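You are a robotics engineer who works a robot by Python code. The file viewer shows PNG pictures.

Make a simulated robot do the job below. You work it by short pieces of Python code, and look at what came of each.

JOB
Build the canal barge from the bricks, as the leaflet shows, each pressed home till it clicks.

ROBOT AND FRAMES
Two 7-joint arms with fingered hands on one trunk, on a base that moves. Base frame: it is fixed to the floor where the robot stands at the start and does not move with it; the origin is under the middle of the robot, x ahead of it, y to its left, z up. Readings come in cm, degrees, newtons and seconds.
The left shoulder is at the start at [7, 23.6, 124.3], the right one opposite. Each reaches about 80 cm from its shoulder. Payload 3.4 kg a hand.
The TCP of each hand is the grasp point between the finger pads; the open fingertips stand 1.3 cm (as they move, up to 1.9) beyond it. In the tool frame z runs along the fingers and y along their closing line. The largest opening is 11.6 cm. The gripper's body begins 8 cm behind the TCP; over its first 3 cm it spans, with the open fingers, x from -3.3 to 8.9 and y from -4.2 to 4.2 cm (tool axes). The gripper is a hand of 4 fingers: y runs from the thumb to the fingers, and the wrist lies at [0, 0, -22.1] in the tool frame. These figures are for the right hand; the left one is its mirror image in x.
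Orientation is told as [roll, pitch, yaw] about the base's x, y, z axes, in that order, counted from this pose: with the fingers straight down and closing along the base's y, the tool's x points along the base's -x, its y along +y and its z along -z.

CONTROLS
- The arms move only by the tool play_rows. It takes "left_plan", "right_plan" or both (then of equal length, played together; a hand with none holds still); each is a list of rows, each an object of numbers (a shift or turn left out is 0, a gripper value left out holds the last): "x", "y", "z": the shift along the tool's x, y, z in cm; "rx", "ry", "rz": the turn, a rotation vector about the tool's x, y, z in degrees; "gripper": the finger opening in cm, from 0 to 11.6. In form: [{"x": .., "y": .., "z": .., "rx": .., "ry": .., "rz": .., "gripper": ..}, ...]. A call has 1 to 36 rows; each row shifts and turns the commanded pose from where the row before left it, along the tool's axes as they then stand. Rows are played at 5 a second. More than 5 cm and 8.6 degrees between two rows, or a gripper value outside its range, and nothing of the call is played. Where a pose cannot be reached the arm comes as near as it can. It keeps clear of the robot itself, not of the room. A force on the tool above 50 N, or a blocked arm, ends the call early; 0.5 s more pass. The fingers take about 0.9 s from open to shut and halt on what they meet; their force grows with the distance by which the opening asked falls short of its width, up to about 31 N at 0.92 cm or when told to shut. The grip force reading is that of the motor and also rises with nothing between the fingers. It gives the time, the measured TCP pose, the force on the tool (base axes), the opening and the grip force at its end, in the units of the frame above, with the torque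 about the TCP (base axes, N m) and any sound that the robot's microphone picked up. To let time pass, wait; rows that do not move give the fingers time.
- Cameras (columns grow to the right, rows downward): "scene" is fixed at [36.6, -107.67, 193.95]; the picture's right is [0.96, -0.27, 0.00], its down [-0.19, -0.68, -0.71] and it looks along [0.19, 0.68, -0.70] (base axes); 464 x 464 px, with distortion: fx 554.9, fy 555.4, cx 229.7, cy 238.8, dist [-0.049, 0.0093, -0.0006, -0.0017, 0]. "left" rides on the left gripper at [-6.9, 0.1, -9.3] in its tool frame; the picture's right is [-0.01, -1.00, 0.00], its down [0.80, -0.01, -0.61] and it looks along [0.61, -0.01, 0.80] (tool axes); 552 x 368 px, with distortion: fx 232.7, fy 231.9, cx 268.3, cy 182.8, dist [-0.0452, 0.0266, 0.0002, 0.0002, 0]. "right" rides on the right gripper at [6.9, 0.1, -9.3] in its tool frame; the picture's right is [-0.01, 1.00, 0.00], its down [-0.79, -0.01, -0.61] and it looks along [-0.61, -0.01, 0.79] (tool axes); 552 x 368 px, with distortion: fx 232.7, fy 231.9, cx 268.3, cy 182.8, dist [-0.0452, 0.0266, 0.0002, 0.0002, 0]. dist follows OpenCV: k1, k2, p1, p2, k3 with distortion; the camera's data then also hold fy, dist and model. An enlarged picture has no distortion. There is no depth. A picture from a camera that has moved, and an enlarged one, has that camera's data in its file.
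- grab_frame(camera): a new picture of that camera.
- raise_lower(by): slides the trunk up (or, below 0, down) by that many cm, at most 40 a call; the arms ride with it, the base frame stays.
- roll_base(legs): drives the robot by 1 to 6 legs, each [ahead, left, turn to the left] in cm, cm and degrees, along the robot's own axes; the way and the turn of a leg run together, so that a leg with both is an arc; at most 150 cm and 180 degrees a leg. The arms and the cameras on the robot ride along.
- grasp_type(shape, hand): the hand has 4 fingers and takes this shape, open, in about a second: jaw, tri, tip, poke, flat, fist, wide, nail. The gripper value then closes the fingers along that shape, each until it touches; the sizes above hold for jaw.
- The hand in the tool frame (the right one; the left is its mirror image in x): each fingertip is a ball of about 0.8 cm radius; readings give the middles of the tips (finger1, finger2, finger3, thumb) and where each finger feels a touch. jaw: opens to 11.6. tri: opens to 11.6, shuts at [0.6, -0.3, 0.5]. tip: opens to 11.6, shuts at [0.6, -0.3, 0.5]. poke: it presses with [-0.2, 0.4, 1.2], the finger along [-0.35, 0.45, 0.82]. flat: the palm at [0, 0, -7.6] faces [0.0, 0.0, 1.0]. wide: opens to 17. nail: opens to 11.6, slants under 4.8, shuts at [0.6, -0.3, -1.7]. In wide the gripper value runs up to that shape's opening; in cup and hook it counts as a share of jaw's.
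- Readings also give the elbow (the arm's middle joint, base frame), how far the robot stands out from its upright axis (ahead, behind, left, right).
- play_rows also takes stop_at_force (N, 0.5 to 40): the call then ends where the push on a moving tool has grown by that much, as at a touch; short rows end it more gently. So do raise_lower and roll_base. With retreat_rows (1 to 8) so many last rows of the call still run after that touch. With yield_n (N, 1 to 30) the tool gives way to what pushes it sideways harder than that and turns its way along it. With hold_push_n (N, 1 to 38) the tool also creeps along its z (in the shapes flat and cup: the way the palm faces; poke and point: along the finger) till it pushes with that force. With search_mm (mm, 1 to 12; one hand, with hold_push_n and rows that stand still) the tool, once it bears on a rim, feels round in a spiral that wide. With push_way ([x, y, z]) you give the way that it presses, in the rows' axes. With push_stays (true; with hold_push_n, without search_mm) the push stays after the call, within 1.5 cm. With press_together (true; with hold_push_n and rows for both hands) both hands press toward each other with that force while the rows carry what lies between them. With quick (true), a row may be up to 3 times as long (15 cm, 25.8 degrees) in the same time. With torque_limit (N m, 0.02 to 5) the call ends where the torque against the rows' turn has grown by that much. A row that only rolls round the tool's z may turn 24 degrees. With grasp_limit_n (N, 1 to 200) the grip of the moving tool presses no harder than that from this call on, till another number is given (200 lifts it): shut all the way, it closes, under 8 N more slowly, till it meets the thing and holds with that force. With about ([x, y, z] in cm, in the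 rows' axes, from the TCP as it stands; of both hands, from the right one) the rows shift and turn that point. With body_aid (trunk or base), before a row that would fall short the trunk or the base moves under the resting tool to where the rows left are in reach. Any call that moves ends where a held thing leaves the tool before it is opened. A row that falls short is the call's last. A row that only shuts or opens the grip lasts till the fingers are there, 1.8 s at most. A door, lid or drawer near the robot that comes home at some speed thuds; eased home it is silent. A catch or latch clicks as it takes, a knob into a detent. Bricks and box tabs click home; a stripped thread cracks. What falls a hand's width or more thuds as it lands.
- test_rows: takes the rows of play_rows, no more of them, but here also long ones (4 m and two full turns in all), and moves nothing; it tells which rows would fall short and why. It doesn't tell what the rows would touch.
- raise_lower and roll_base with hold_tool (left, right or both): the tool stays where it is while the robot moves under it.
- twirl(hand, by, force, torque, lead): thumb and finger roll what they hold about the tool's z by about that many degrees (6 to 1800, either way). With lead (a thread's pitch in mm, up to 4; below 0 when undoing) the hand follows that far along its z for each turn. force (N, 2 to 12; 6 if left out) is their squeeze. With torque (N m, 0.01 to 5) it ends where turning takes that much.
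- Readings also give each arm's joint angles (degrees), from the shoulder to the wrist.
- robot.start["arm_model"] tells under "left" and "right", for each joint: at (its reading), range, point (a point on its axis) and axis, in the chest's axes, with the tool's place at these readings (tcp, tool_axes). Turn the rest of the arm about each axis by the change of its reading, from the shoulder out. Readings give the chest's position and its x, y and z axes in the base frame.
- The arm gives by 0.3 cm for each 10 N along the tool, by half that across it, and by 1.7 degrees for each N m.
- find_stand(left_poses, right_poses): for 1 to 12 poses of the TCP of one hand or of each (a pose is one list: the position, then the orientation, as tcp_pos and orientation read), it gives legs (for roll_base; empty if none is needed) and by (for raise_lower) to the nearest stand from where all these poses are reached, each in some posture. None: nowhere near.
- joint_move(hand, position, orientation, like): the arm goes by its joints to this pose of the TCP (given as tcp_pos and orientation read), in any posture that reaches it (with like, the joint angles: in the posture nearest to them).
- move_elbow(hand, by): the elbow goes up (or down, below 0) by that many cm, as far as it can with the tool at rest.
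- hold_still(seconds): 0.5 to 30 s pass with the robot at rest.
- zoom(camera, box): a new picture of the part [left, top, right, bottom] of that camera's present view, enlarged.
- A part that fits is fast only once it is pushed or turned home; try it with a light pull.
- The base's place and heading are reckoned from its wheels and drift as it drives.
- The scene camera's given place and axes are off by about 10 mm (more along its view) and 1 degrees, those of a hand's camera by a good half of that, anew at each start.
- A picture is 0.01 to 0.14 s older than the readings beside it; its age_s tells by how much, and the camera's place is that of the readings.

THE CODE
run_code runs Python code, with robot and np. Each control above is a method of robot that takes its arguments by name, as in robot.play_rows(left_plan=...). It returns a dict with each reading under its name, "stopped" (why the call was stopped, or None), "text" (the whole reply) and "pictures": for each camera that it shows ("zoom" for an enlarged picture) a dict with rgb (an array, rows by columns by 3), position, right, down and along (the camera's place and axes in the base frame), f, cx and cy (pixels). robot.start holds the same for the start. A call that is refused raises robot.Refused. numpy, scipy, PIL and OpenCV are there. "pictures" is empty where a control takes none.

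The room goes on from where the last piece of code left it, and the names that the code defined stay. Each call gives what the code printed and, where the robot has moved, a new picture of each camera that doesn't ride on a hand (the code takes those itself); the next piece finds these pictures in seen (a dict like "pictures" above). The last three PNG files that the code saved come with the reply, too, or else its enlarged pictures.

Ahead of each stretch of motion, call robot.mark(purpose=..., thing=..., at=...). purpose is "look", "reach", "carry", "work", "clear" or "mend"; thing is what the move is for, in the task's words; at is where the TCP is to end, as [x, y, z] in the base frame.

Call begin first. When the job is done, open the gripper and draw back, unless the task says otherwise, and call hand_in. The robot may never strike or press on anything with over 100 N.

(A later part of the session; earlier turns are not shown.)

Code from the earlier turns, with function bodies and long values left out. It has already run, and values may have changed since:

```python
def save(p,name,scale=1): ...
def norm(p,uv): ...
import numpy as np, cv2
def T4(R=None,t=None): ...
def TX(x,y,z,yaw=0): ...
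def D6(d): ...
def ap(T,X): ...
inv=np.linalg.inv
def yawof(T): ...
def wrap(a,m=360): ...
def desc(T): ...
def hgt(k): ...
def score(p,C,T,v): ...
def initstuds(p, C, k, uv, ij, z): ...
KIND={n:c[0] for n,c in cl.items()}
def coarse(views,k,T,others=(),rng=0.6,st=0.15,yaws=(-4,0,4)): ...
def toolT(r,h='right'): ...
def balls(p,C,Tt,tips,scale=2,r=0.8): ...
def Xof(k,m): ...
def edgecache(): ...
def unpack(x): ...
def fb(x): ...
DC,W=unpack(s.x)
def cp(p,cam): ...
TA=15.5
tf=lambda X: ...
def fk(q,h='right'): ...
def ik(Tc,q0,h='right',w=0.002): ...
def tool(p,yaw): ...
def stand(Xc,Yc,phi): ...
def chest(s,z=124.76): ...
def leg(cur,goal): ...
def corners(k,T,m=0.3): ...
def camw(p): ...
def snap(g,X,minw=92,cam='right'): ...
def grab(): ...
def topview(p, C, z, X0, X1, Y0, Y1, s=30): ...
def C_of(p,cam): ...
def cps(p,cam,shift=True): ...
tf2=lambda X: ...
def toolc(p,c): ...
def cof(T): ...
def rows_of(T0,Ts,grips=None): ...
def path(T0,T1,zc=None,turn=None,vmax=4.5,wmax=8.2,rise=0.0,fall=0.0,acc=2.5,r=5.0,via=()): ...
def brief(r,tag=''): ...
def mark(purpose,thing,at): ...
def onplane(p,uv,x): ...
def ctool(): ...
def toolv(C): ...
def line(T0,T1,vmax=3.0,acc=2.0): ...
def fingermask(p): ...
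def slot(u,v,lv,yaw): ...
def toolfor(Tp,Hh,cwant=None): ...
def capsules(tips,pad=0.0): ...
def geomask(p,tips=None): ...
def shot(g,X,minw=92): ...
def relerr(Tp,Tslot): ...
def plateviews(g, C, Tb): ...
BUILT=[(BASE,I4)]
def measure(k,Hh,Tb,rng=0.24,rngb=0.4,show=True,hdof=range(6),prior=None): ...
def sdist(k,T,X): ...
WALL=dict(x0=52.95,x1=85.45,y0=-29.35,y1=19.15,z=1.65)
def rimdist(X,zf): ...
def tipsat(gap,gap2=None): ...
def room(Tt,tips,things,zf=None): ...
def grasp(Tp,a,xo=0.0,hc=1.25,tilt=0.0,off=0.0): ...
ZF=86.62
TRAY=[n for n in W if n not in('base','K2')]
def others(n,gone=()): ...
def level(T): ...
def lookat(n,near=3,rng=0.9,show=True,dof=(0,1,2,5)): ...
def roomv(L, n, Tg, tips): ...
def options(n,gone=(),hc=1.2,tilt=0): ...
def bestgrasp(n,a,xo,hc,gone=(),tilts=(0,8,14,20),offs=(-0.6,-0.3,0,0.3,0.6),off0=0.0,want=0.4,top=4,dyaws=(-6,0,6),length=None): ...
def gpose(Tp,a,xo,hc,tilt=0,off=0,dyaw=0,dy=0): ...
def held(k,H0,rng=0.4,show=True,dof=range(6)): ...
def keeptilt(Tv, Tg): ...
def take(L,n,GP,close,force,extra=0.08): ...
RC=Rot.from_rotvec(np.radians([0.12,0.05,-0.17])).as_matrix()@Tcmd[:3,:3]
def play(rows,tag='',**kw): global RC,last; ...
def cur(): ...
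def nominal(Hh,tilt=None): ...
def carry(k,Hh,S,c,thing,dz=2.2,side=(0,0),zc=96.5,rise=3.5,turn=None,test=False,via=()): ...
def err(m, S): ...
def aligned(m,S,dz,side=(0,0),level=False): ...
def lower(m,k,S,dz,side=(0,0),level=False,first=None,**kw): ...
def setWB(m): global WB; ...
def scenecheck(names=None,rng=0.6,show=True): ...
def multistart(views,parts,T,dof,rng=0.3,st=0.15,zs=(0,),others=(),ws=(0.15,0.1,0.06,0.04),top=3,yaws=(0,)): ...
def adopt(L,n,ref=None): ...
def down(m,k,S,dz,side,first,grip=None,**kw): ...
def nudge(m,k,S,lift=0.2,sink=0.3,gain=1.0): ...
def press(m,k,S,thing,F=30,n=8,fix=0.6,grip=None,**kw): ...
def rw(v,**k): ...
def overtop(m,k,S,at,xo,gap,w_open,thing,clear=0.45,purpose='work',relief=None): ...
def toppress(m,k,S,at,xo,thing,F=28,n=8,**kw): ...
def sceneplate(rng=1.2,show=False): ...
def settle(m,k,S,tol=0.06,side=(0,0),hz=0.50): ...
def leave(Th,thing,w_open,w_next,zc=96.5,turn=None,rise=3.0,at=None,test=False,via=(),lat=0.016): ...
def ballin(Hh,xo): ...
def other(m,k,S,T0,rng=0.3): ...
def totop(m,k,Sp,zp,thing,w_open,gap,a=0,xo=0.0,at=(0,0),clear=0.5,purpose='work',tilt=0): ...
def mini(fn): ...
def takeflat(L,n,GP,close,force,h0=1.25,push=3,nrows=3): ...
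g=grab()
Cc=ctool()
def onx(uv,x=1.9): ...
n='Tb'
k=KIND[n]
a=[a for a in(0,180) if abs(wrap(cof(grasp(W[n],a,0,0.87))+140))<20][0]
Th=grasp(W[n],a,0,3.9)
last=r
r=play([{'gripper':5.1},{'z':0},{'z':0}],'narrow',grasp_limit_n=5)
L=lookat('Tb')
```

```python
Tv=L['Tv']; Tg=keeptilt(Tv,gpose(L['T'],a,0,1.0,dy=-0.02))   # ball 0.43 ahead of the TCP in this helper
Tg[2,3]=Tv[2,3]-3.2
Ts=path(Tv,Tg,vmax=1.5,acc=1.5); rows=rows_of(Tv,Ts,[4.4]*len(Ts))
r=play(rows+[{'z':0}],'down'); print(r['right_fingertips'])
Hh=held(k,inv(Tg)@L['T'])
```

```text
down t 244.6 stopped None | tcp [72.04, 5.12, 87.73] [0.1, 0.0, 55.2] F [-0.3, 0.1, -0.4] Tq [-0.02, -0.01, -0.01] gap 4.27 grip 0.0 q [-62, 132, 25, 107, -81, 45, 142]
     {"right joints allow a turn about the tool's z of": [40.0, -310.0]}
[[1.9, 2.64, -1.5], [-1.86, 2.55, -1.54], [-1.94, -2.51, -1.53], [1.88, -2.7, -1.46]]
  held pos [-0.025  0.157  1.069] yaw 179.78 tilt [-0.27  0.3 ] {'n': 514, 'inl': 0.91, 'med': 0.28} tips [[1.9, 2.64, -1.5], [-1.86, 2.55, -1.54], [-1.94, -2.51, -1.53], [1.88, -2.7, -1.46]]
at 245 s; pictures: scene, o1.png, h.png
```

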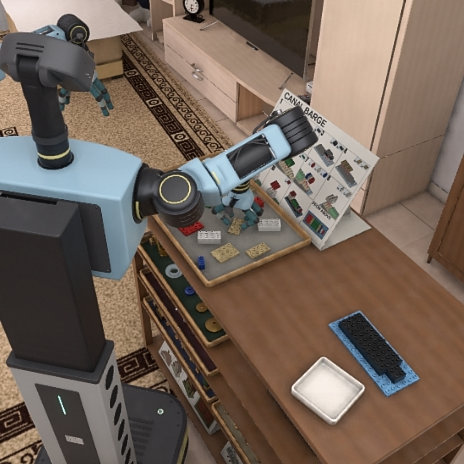

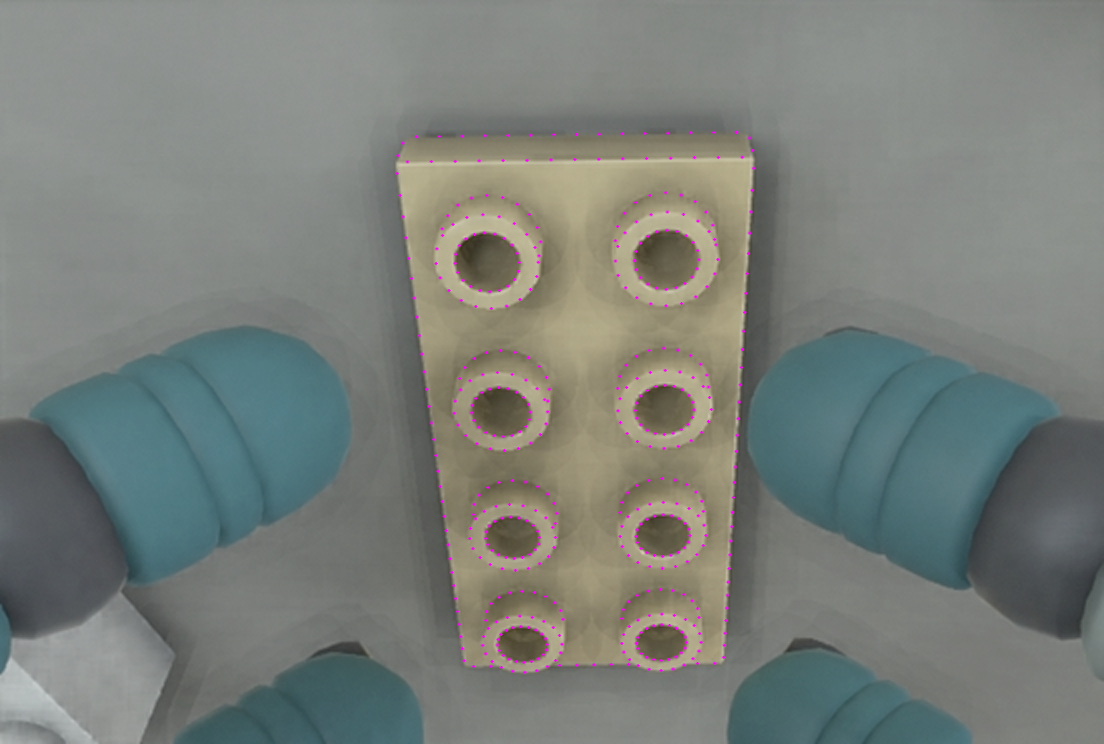

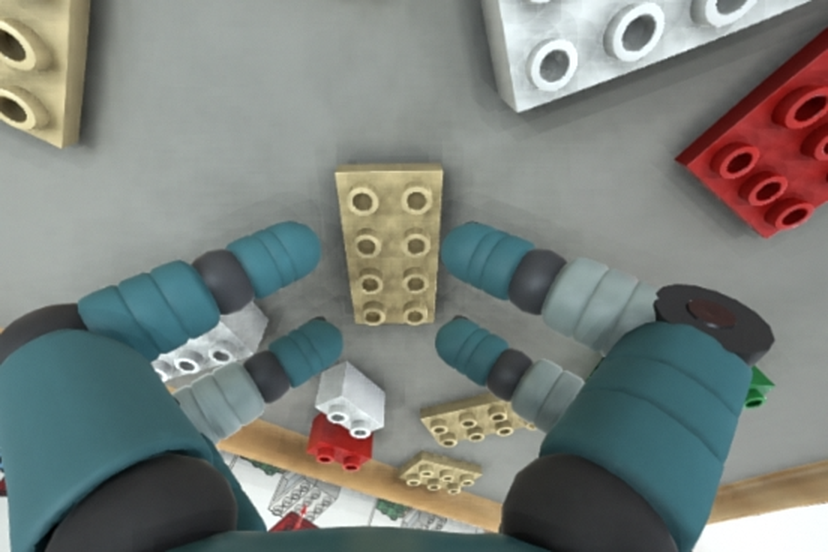

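```python
r=play([{'y':0.14,'z':0.7},{'z':0.55},{'z':0.25}],'down')
r=play([{'z':0}]*5,'to floor',hold_push_n=3); print(r['right_fingertips'])
Hh=held(k,TX(0,-0.14,-1.65)@Hh,show=False); print(ballin(Hh,0))
if last['right_contact_force'][2]>1.5 or last['right_mean force'][2]>1.0:
    r=play([{'gripper':0},{'z':0},{'z':0}],'pinch',hold_push_n=3,grasp_limit_n=5); print(r['right_fingertips'])
    Hh=held(k,Hh); print(ballin(Hh,0))
```

```text
down t 245.7 stopped None | tcp [71.9, 5.33, 86.06] [0.1, 0.1, 55.2] F [0.6, -0.4, 0.4] Tq [-0.04, 0.0, -0.01] gap 4.43 grip 0.1 q [-65, 134, 25, 105, -81, 43, 143]
     {"right joints allow a turn about the tool's z of": [30.0, -310.0]}
to floor t 246.8 stopped None | tcp [71.89, 5.32, 85.96] [0.0, 0.1, 55.2] F [0.1, 1.2, 3.8] Tq [-0.09, -0.01, 0.0] gap 4.39 grip 0.0 q [-65, 134, 25, 105, -82, 42, 143]
     {'right_mean force': [0.17, 0.21, 1.07], 'right_touch': [[1.8, 2.69, -0.47], None, [-1.92, -2.71, -0.55], [2.32, -2.75, -0.52]], "right joints allow a turn about the tool's z of": [30.0, -310.0]}
[[1.92, 2.86, -1.48], [-1.82, 2.75, -1.51], [-1.9, -2.72, -1.41], [1.88, -2.7, -1.46]]
  held pos [-0.051 -0.095 -0.636] yaw 179.82 tilt [-0.17  0.25] {'n': 514, 'inl': 0.93, 'med': 0.26} tips [[1.92, 2.86, -1.48], [-1.82, 2.75, -1.51], [-1.9, -2.72, -1.41], [1.88, -2.7, -1.46]]
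[-0.05  0.14  0.79]
pinch t 248.0 stopped None | tcp [71.88, 5.3, 85.91] [0.1, 0.0, 55.2] F [-0.6, -1.1, 2.5] Tq [0.01, -0.05, -0.02] gap 2.41 grip 5.0 q [-66, 134, 25, 105, -82, 42, 143]
     {'right_mean force': [0.01, -0.09, 1.16], 'right_touch': [[1.87, 1.57, -1.2], [-1.87, 1.55, -1.25], [-1.89, -1.62, -1.19], [1.87, -1.48, -1.15]], "right joints allow a turn about the tool's z of": [30.0, -310.0]}
[[1.92, 2.06, -1.75], [-1.92, 1.98, -1.73], [-1.91, -2.07, -1.77], [1.92, -1.96, -1.7]]
  held pos [-0.097  0.061 -0.624] yaw -179.24 tilt [-0.11  0.28] {'n': 460, 'inl': 0.9, 'med': 0.27} tips [[1.92, 2.06, -1.75], [-1.92, 1.98, -1.73], [-1.91, -2.07, -1.77], [1.92, -1.96, -1.7]]
[-0.08 -0.06  1.07]
at 248 s; pictures: scene, o1.png, h.png
```

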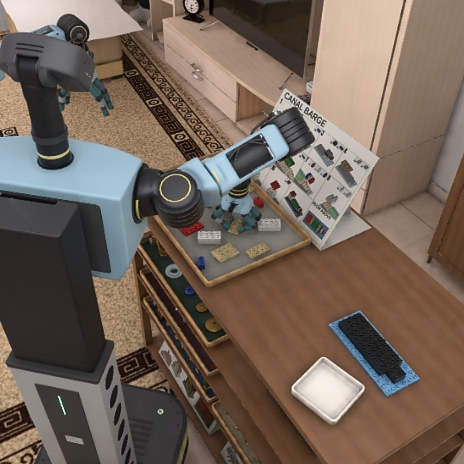

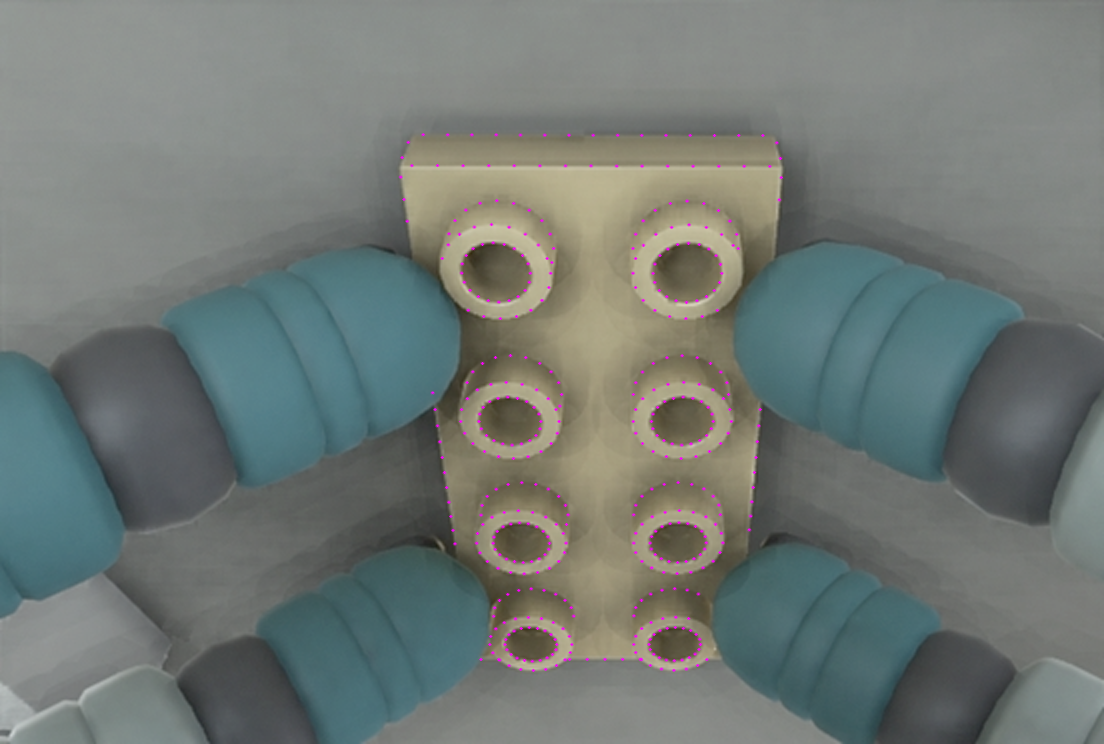

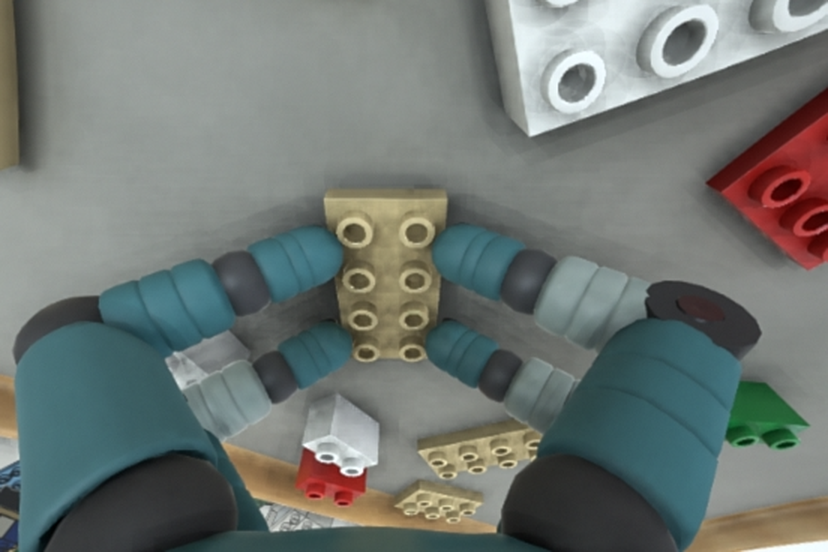

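```python
u=RC.T@np.array([0,0,1.]); z0=last['right_tcp_pos'][2]
r=play([rw(u*0.2),rw(u*0.3),{'z':0}],'lift'); print(r['right_fingertips'])
Hh=held(k,Hh); print(ballin(Hh,0), r['right_tcp_pos'][2]-z0)
```

```text
lift t 249.4 stopped None | tcp [71.9, 5.46, 86.5] [0.1, 0.0, 55.2] F [0.0, 0.3, 0.1] Tq [0.01, 0.02, 0.0] gap 2.18 grip 5.1 q [-64, 134, 25, 106, -81, 43, 143]
     {'right_touch': [[2.24, 1.64, -1.0], [-1.72, 1.47, -1.05], [-2.19, -1.53, -0.98], [1.44, -1.56, -1.01]], "right joints allow a turn about the tool's z of": [30.0, -310.0]}
[[1.9, 1.73, -1.77], [-1.88, 1.77, -1.9], [-1.88, -1.78, -1.8], [1.89, -1.79, -1.82]]
  held pos [-0.064  0.041 -0.576] yaw -179.57 tilt [0.06 0.04] {'n': 401, 'inl': 0.9, 'med': 0.28} tips [[1.9, 1.73, -1.77], [-1.88, 1.77, -1.9], [-1.88, -1.78, -1.8], [1.89, -1.79, -1.82]]
[-0.04 -0.06  1.21] 0.5900000000000034
at 249 s; pictures: scene, o1.png, h.png
```

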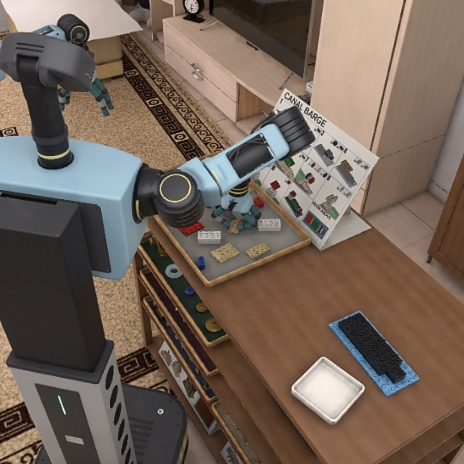

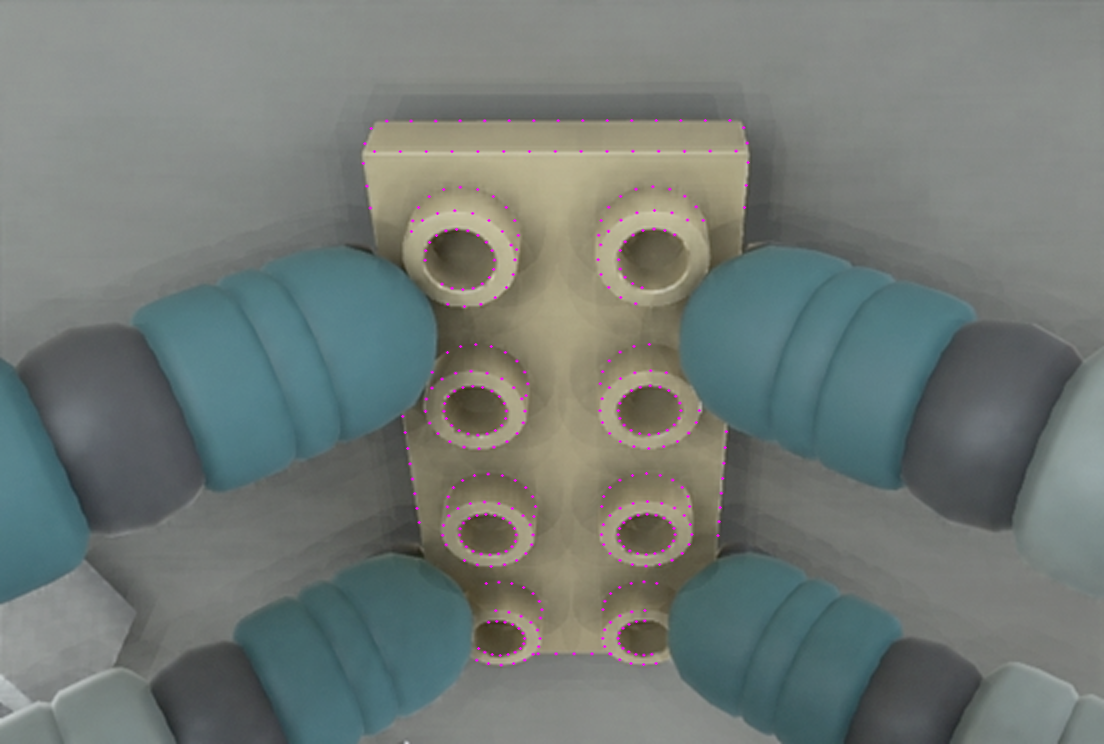

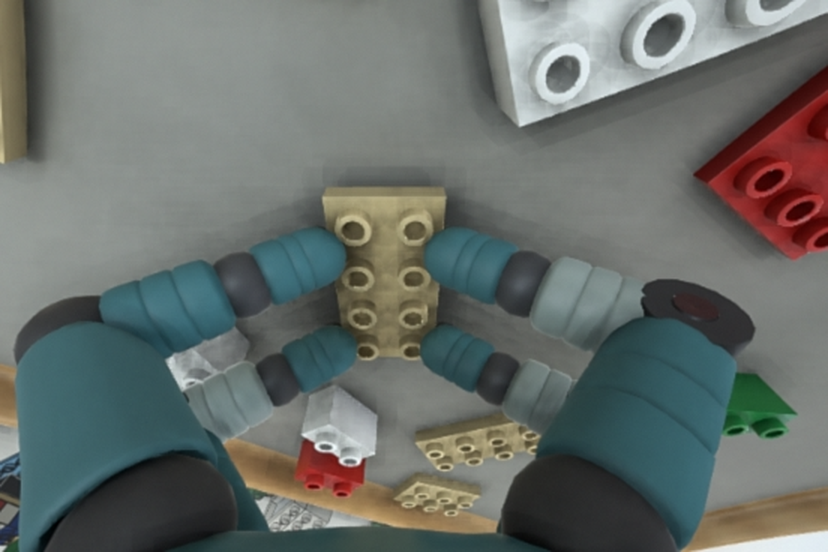

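```python
TRAY.remove('Tb'); S=slot(5,3,1,90); KK=k
carry(k,Hh,S,-183,'tan 2x4 plate',dz=2.2,zc=93.0,rise=3.0,test=True)
m=carry(k,Hh,S,-183,'tan 2x4 plate',dz=2.2,zc=93.0,rise=3.0)
print(last['right_elbow'],last['right_fingertips']); save(m['g'],'h.png',1.5)
```

```text
16 every row is in reach
carry t 254.2 stopped None | tcp [90.22, -41.03, 90.18] [0.2, -0.1, 12.4] F [-0.1, 0.3, -0.3] Tq [0.0, 0.0, -0.01] gap 1.98 grip 4.8 q [32, 122, -97, 89, -44, 39, 83]
     {'right_touch': [[2.28, 1.58, -0.91], [-1.83, 1.44, -1.0], [-2.13, -1.21, -1.43], [1.57, -1.61, -0.94]], "right joints allow a turn about the tool's z of": [150.0, -260.0]}
  held pos [-0.097 -0.018 -0.54 ] yaw -179.12 tilt [0.1  1.45] {'n': 369, 'inl': 0.91, 'med': 0.3} | plate pos [ 91.017 -44.319  86.038] yaw -77.99 tilt [0.07 0.06] {'n': 2481, 'inl': 0.92, 'med': 0.32}
  error pos [-0.067  0.005  2.13 ] yaw -0.44 tilt [-1.21 -0.32]
[68.94, -39.64, 134.63] [[1.9, 1.73, -1.77], [-1.91, 1.79, -1.84], [-1.91, -1.43, -1.97], [1.83, -1.67, -1.82]]
at 254 s; pictures: scene, o1.png, h.png
```

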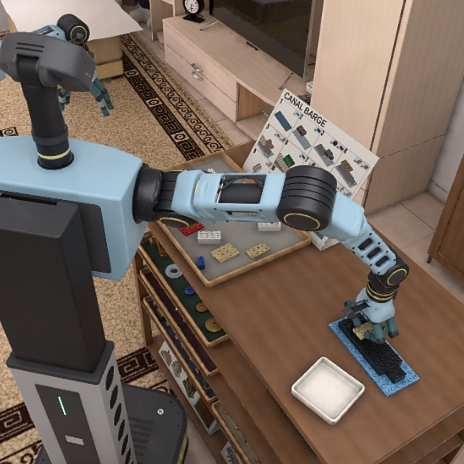

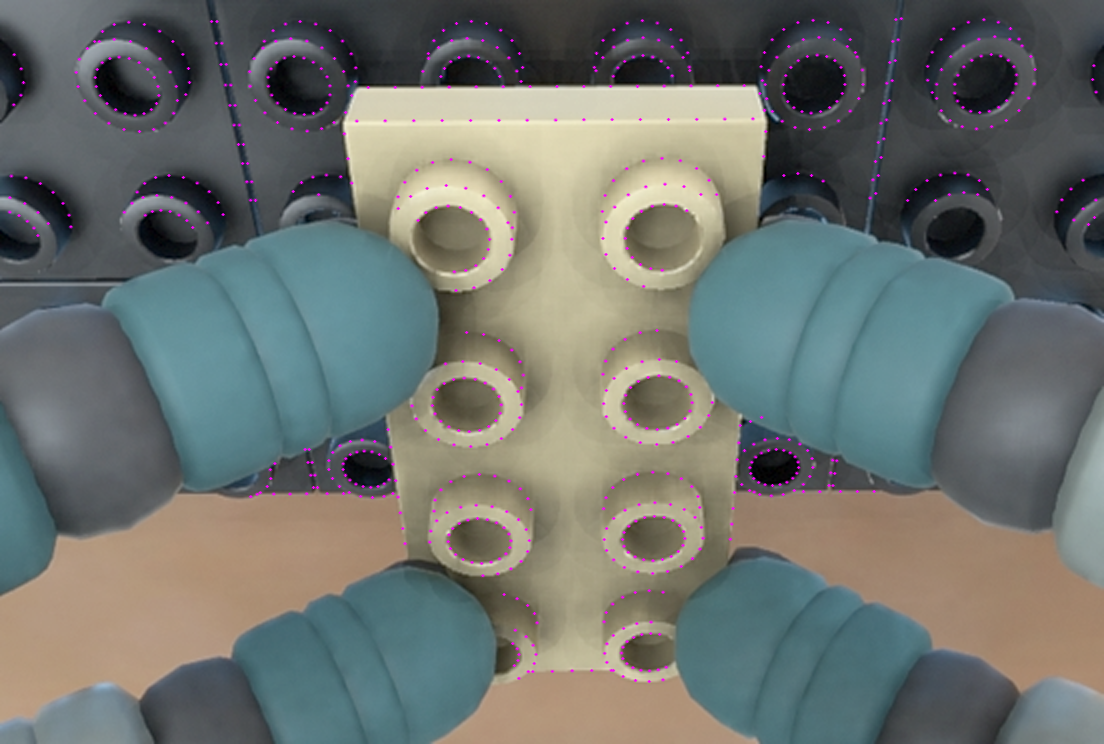

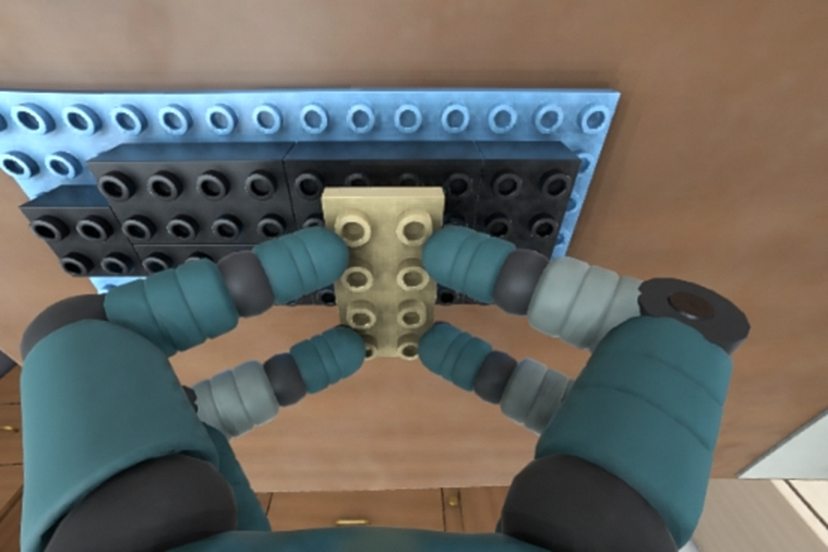

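```python
def down2(m,k,S,dz,side=(0,0),first=None,level=True,vmax=1.0,**kw):
    Tv=m['Tv']; T1=aligned(m,S,dz,side,level); via=[aligned(m,S,first[0],first[1],level)[:3,3]] if first else []
    r=play(rows_of(Tv,path(Tv,T1,vmax=vmax,acc=1.5,via=via)),'lower',**kw)
    m=measure(k,m['Hh'],m['Tb']); print('  error',desc(err(m,S)),'tips',r['right_fingertips']); return m
m=down2(m,k,S,0.55)
```

```text
lower t 255.4 stopped None | tcp [90.22, -41.28, 88.62] [1.0, 0.2, 13.2] F [1.2, 0.4, 1.9] Tq [0.06, 0.07, 0.0] gap 1.98 grip 5.0 q [34, 120, -100, 87, -42, 39, 80]
     {'right_touch': [[2.18, 1.46, -0.93], [-1.72, 1.46, -1.02], [-2.18, -1.29, -1.45], [1.58, -1.57, -0.92]], "right joints allow a turn about the tool's z of": [150.0, -260.0]}
  held pos [-0.097 -0.024 -0.546] yaw -179.07 tilt [-0.02  1.12] {'n': 371, 'inl': 0.92, 'med': 0.31} | plate pos [ 91.079 -44.199  86.102] yaw -77.91 tilt [0.03 0.06] {'n': 2144, 'inl': 0.91, 'med': 0.29}
  error pos [ 0.135 -0.03   0.481] yaw 0.19 tilt [0.05 0.1 ] tips [[1.9, 1.73, -1.77], [-1.91, 1.79, -1.84], [-1.91, -1.43, -1.97], [1.83, -1.67, -1.82]]
at 255 s; pictures: scene, o1.png
```

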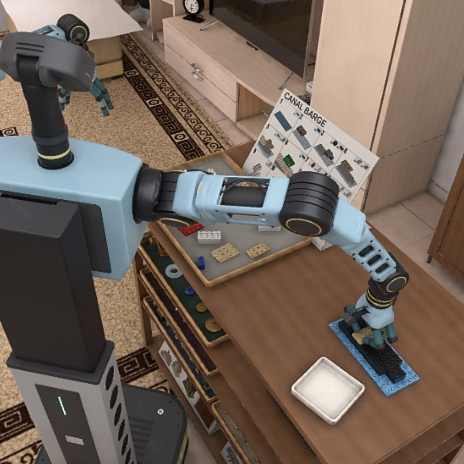

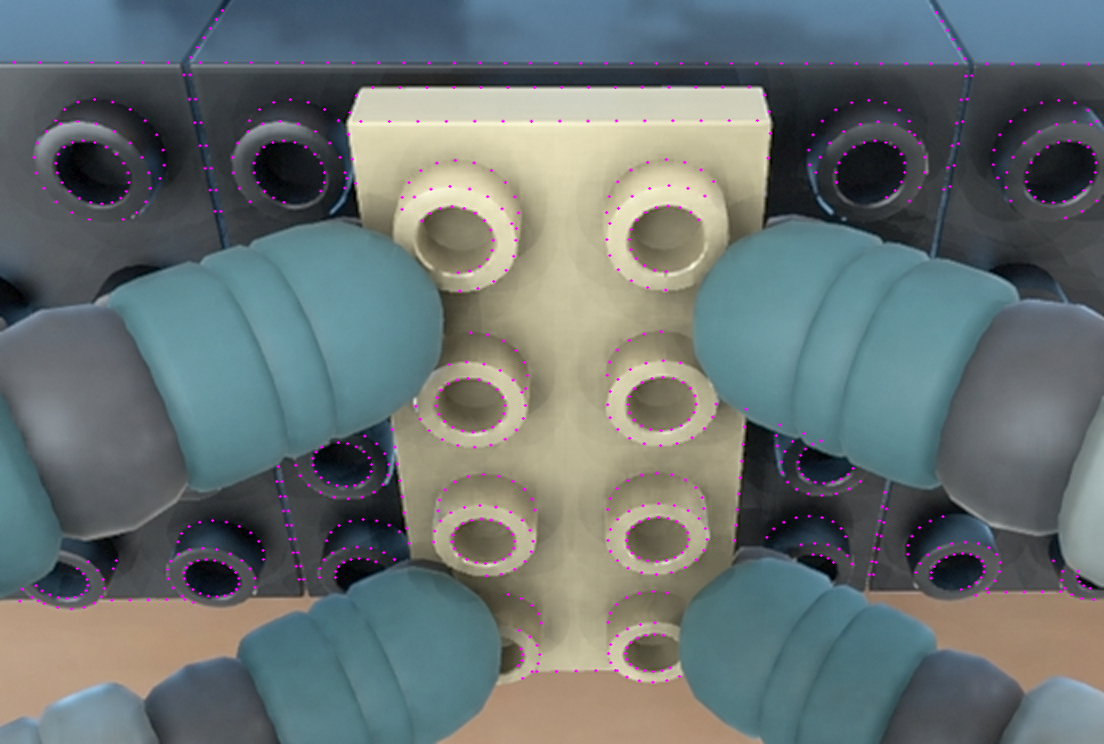

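```python
m=nudge(m,k,S,lift=0.12,sink=0.2,gain=0.85)
```

```text
nudge t 256.4 stopped None | tcp [90.21, -41.2, 88.46] [1.0, 0.2, 13.2] F [-0.3, -0.5, 1.3] Tq [0.04, 0.02, 0.01] gap 1.98 grip 5.0 q [34, 120, -100, 87, -42, 39, 80]
     {'right_touch': [[2.23, 1.53, -0.87], [-1.81, 1.48, -0.99], [-2.2, -1.33, -1.28], [1.71, -1.58, -0.98]], "right joints allow a turn about the tool's z of": [150.0, -260.0]}
  held pos [-0.098 -0.026 -0.545] yaw -179.05 tilt [0.06 1.12] {'n': 368, 'inl': 0.9, 'med': 0.28} | plate pos [ 91.081 -44.204  85.92 ] yaw -77.94 tilt [0.02 0.03] {'n': 2132, 'inl': 0.92, 'med': 0.31}
  error pos [ 0.061 -0.07   0.488] yaw 0.21 tilt [ 0.06 -0.01]
at 256 s; pictures: scene, o1.png
```

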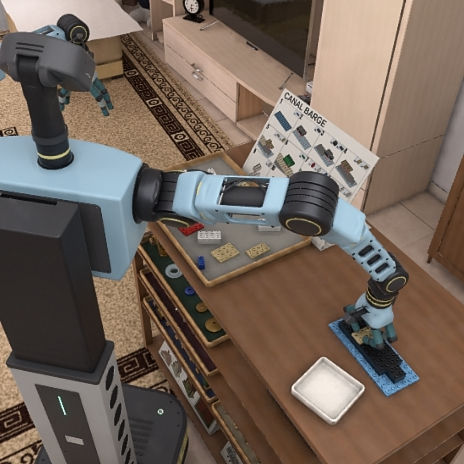

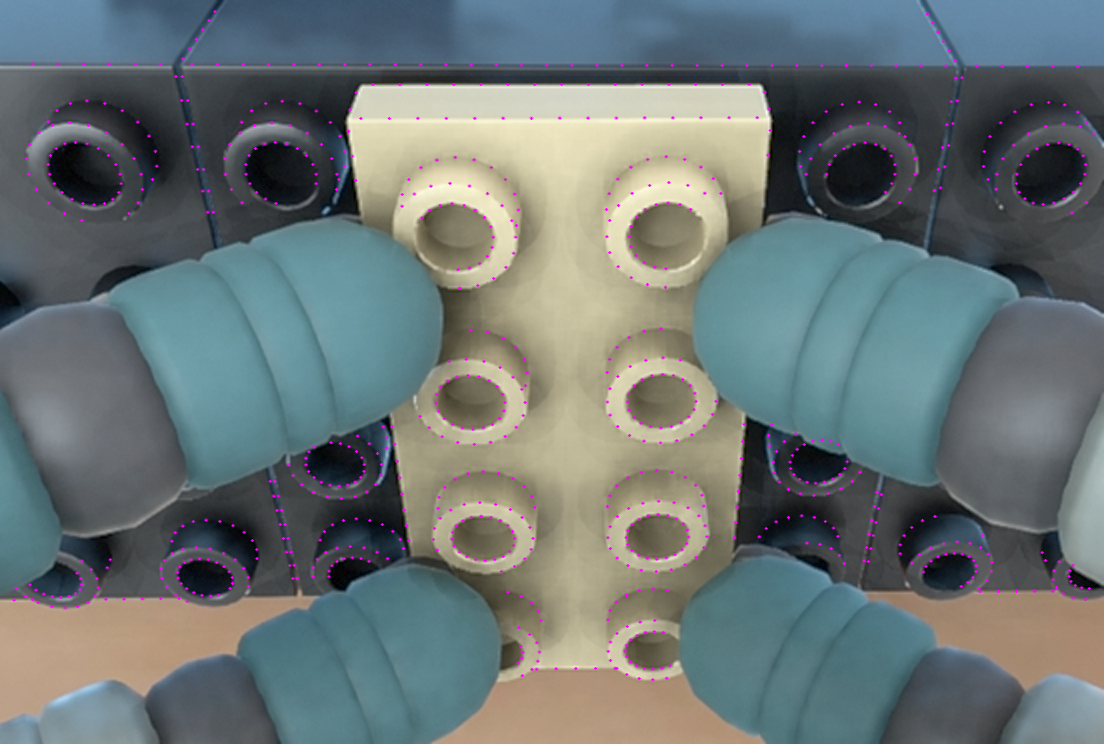

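```python
def shift(m,k,S,du,dv,lift=0.1,sink=0.2,tag='nudge',**kw):
    Rv=m['Tv'][:3,:3].T; d=Rv@m['Tb'][:3,:3]@np.array([du,dv,0]); u=Rv@np.array([0,0,1.])
    r=play([rw(u*lift+d*0.3),rw(d*0.7),rw(-u*sink*0.5),rw(-u*sink*0.5)],tag,**kw)
    m=measure(k,m['Hh'],m['Tb']); print('  error',desc(err(m,S))); return m
m=shift(m,k,S,-0.065,0.04,lift=0.08,sink=0.2)
```

```text
nudge t 257.3 stopped None | tcp [90.17, -41.2, 88.46] [1.0, 0.1, 13.2] F [0.2, -0.5, 1.8] Tq [0.0, 0.03, -0.02] gap 1.98 grip 4.9 q [34, 120, -100, 87, -42, 38, 80]
     {'right_touch': [[2.33, 1.53, -0.94], [-1.73, 1.49, -1.04], [-2.1, -1.22, -1.33], [1.57, -1.59, -0.96]], "right joints allow a turn about the tool's z of": [150.0, -260.0]}
  held pos [-0.1   -0.03  -0.541] yaw -179.01 tilt [0.09 1.24] {'n': 368, 'inl': 0.92, 'med': 0.31} | plate pos [ 90.981 -44.215  86.129] yaw -77.71 tilt [-0.01  0.06] {'n': 2128, 'inl': 0.91, 'med': 0.33}
  error pos [-0.002 -0.037  0.429] yaw -0.03 tilt [-0.06 -0.04]
at 257 s; pictures: scene, o1.png
```

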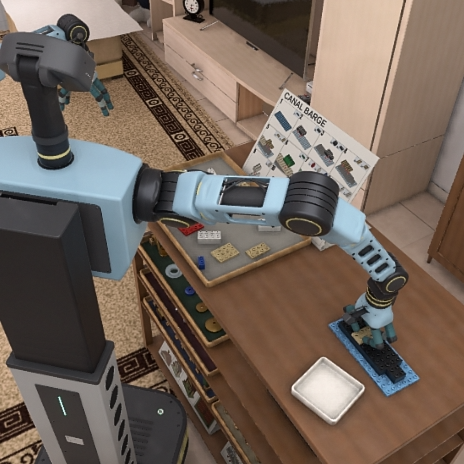

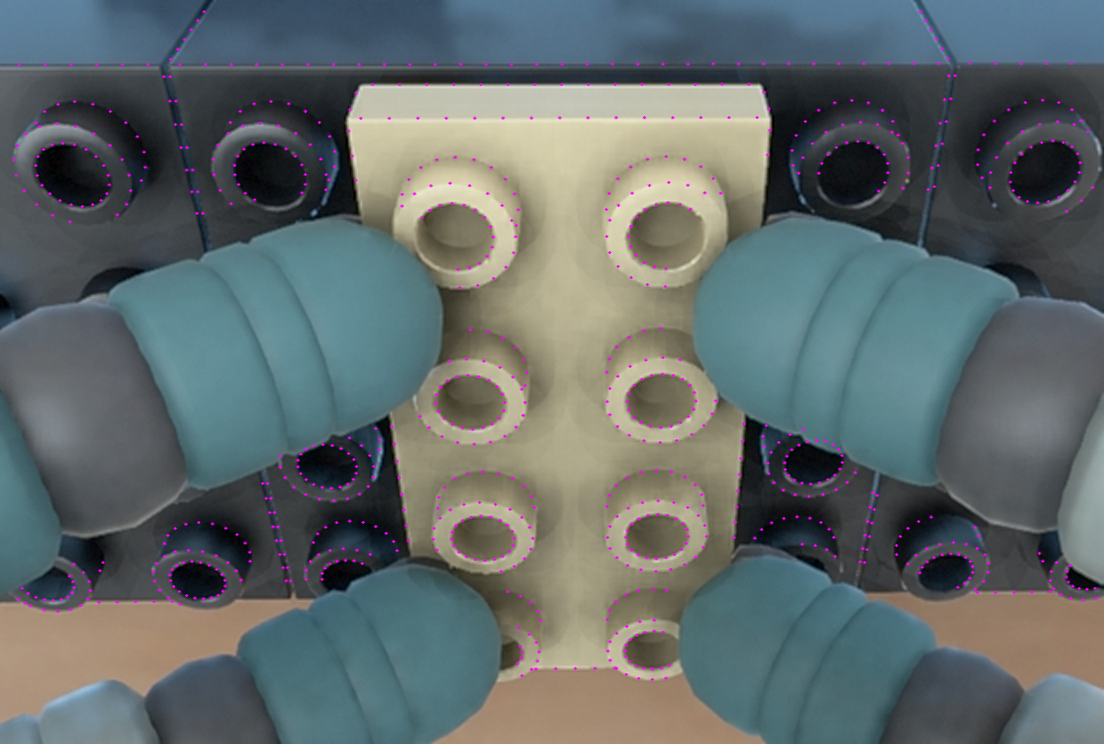

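```python
m=press(m,k,S,'tan 2x4 plate',F=34,n=9,fix=0.0)
```

```text
press t 259.7 stopped None | tcp [90.23, -41.14, 88.02] [0.7, 0.1, 13.1] F [-0.6, 0.9, 34.3] Tq [-0.1, 0.23, 0.07] gap 2.26 grip 4.8 q [34, 118, -101, 84, -42, 38, 80]
     {'right_mean force': [0.8, 0.31, 25.83], 'right_touch': [[2.13, 1.6, -1.28], [-1.59, 1.5, -1.23], [-1.91, -1.17, -1.33], [1.81, -1.51, -1.22]], "right joints allow a turn about the tool's z of": [150.0, -260.0], 'heard': 'click'}
  held pos [-0.103  0.006 -0.74 ] yaw -179.01 tilt [-0.08  0.93] {'n': 381, 'inl': 0.87, 'med': 0.31} | plate pos [ 91.088 -44.294  86.016] yaw -77.74 tilt [0.03 0.08] {'n': 1915, 'inl': 0.92, 'med': 0.31}
  error pos [ 0.001 -0.033  0.057] yaw -0.04 tilt [-0.05  0.05] tips [[1.95, 1.86, -1.97], [-1.84, 1.79, -1.97], [-1.9, -1.47, -2.09], [1.87, -1.71, -2.03]]
at 260 s; pictures: scene, o1.png
```

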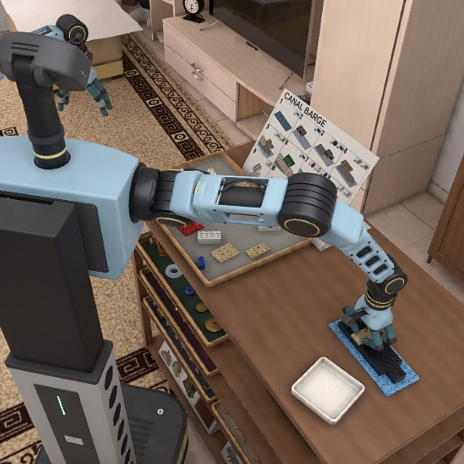

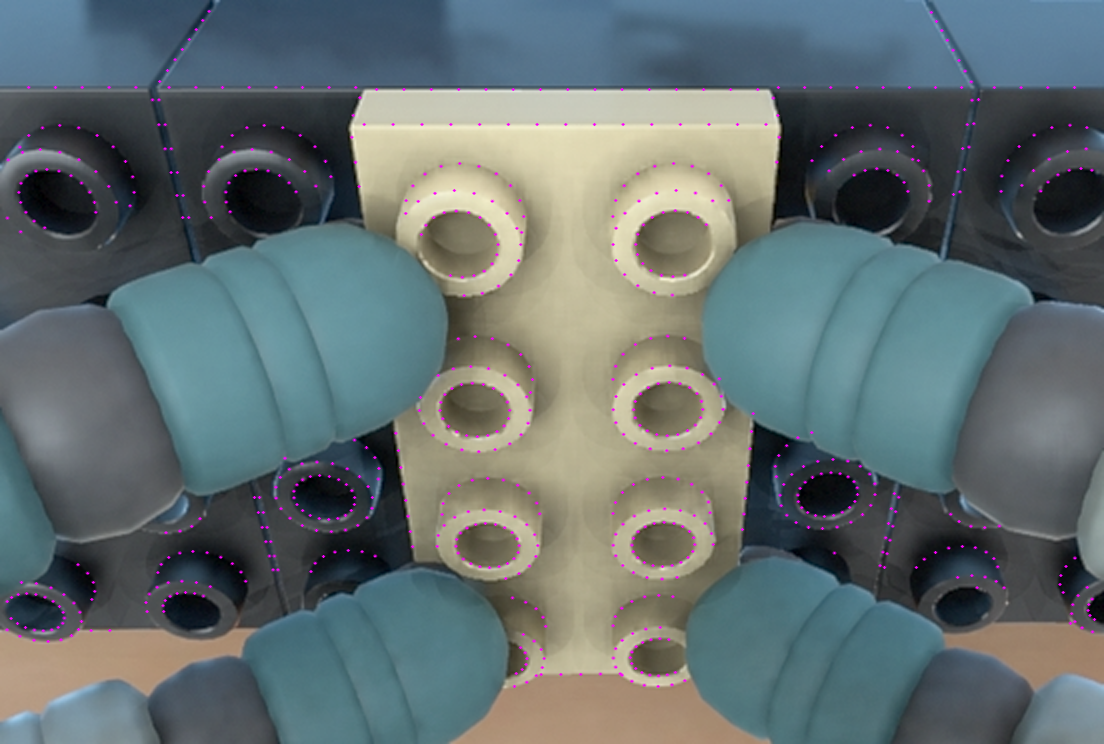

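```python
BUILT.append((k,S)); setWB(m)
def ng(Tp,a,h,xo=0,dy=-0.02): return gpose(Tp,a,xo,h-0.43,dy=dy)       # TCP h above the piece's underside
def aof(n,c): return min((0,90,180,270),key=lambda a:abs(wrap(cof(grasp(W[n],a,0,1))-c)))
def leave2(Th,thing,w_open,w_next,zc=93.0,turn=None,rise=3.0,at=None,test=False,via=()):
    "ease the push off while the nails open, and flow on to the next hover"
    F=np.array(last['right_contact_force']); T0=cur(); rows=[]
    rel=F*[.016,.016,0.027] if F[2]>2 else np.zeros(3)
    if F[2]>2: rows.append(rw(RC.T@rel))
    up=np.array([0,0,0.011*max(F[2],0)+0.4]); rows.append(rw(RC.T@up,gripper=w_open)); T0=T4(None,[0,0,0.4])@T0
    if turn is not None: turn=wrap(wrap(yawof(Th)-yawof(T0))-turn)+turn
    Ts=path(T0,Th,zc=zc,rise=rise,fall=0.3,turn=turn,via=via); n=len(Ts)
    rows+=rows_of(T0,Ts,np.interp(np.arange(n),[3,min(n-3,6)],[w_open,w_next]))
    t=robot.test_rows(right_plan=rows)['text']
    if test or not t.startswith('every row'): print(len(rows),t); return rows
    mark('reach',thing,Th[:3,3] if at is None else at); play(rows,'to '+thing); print('  elbow',last['right_elbow'],'tips',last['right_fingertips'])
n='Ta'; k=KIND[n]; a=aof(n,-28); Th=ng(W[n],a,2.2); print(a,cof(Th))
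rows=leave2(Th,'tan 2x4 plate',3.3,4.4,test=True); print(rows[:4])
```

```text
0 -28.121266030455587
26 every row is in reach
right fingertips at the last pose, as now bent (base frame): [[75.4, 14.5, 90.6], [71.7, 15.3, 90.6], [72.4, 18.6, 90.7], [76.2, 17.9, 90.6]]
[{'x': 0.011399730192727926, 'y': 0.035800758938240404, 'z': -0.9254993688874007}, {'x': 0.004432580317281124, 'y': 0.016464393305159048, 'z': -0.7771129686119146, 'gripper': 3.3}, {'x': 0.0018, 'y': 0.0068, 'z': -0.3223, 'rx': -0.0, 'ry': -0.0, 'rz': -0.0, 'gripper': 3.3}, {'x': 0.0096, 'y': 0.0355, 'z': -1.6755, 'rx': -0.0, 'ry': -0.0, 'rz': -0.0, 'gripper': 3.3}]
at 260 s; pictures: scene
```

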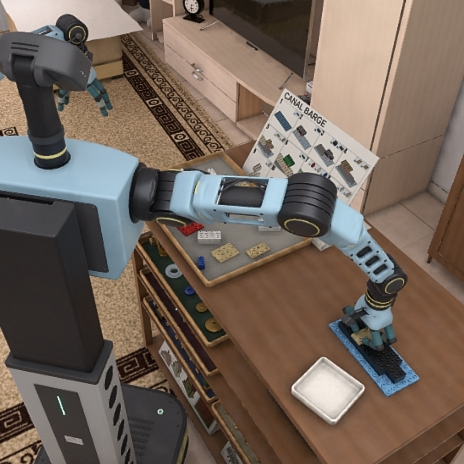

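```python
leave2(Th,'tan 2x4 plate',3.3,4.4,at=Th[:3,3]-[0,0,2.8])
L=lookat(n); save(L['g'],'h.png',1.5)
```

```text
to tan 2x4 plate t 266.1 stopped None | tcp [74.02, 16.72, 88.45] [0.0, -0.1, 167.6] F [-0.2, -0.7, -0.2] Tq [-0.01, -0.01, 0.01] gap 4.35 grip 0.1 q [49, 37, -51, 76, -123, 92, 13]
     {"right joints allow a turn about the tool's z of": [180.0, -190.0]}
  elbow [71.32, -12.6, 111.14] tips [[1.91, 2.71, -1.4], [-1.96, 2.71, -1.5], [-1.92, -2.63, -1.49], [1.92, -2.67, -1.51]]
   Ta in tool pos [ 0.05  -0.052  1.887] yaw 0.05 tilt [-0.2   0.11] moved [-0.17  0.19 -0.09] -0.02 {'n': 516, 'inl': 0.96, 'med': 0.29}
at 266 s; pictures: scene, o1.png, h.png
```

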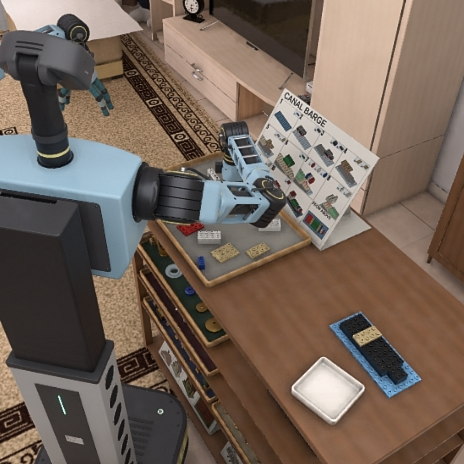

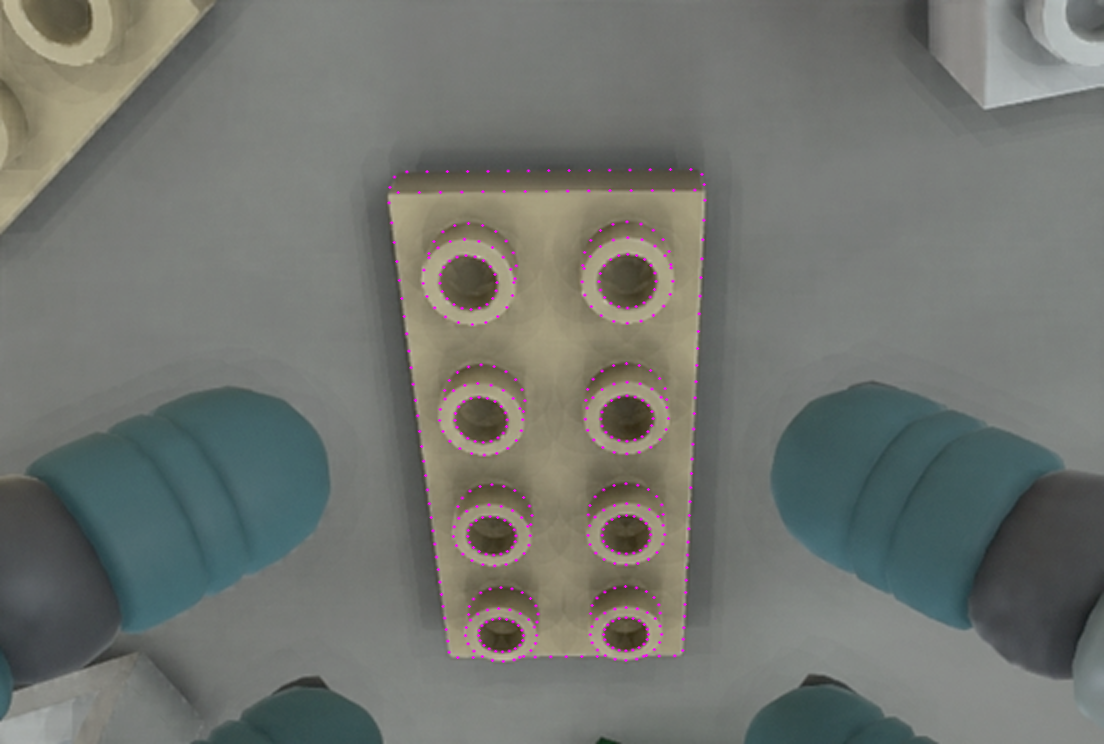

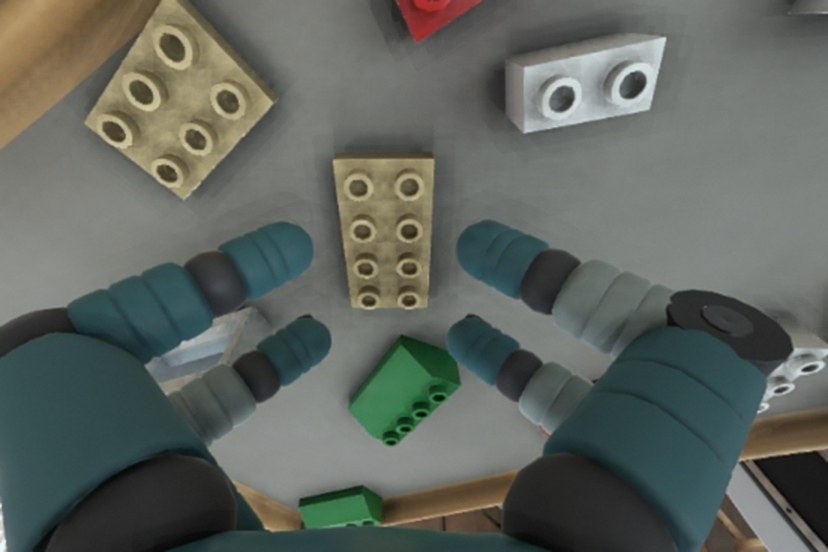

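```python
def nailpts(y=2.72):
    # (y,z,r) along a slanted finger, for a tip at y
    ch=[(y,-1.48,.8),(y+1.05,-2.55,.8),(y+3.8,-4.4,1.15),(4.0,-9,1.1)]
    out=[]
    for (a,b) in zip(ch[:-1],ch[1:]):
        for t in np.linspace(0,1,7): out.append(np.array(a)*(1-t)+np.array(b)*t)
    return np.array(out)
def nailroom(Tg,things,y=2.72):
    P=nailpts(y); res=[]
    for sx in(1,-1):
        for sy in(1,-1):
            X=ap(Tg,np.c_[np.full(len(P),1.9*sx),P[:,0]*sy,P[:,1]])
            for q,(k_,T_) in things.items():
                d=np.ravel(sdist(k_,T_,X))-P[:,2]; res.append((round(float(d.min()),2),q,sx,sy,int(d.argmin())))
            d=np.ravel(rimdist(X,ZF))-P[:,2]; res.append((round(float(d.min()),2),'rim',sx,sy,int(d.argmin())))
    return sorted(res)[:4]
print(hgt(KIND['WN']))
print(nailroom(ng(W[n],a,-0.57),others(n)))
Lw=lookat('WN',show=False); print(desc(inv(L['T'])@Lw['T']),desc(inv(W[n])@W['WN']))
```

```text
3.77
[(0.56, 'WN', -1, -1, 12), (1.26, 'T23', 1, -1, 10), (1.53, 'wh', 1, 1, 6), (3.34, 'G1', -1, 1, 0)]
   WN in tool pos [-5.318 -8.791  0.322] yaw 69.17 tilt [-0.2   0.11] moved [-0.12  0.17  1.48] -0.2 {'n': 14, 'inl': 0.71, 'med': 0.05}
pos [-5.37   8.737  1.567] yaw -69.12 tilt [0. 0.] pos [-5.423  8.752  0.   ] yaw -68.94 tilt [0. 0.]
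at 266 s; pictures: 603_zoom.png
```

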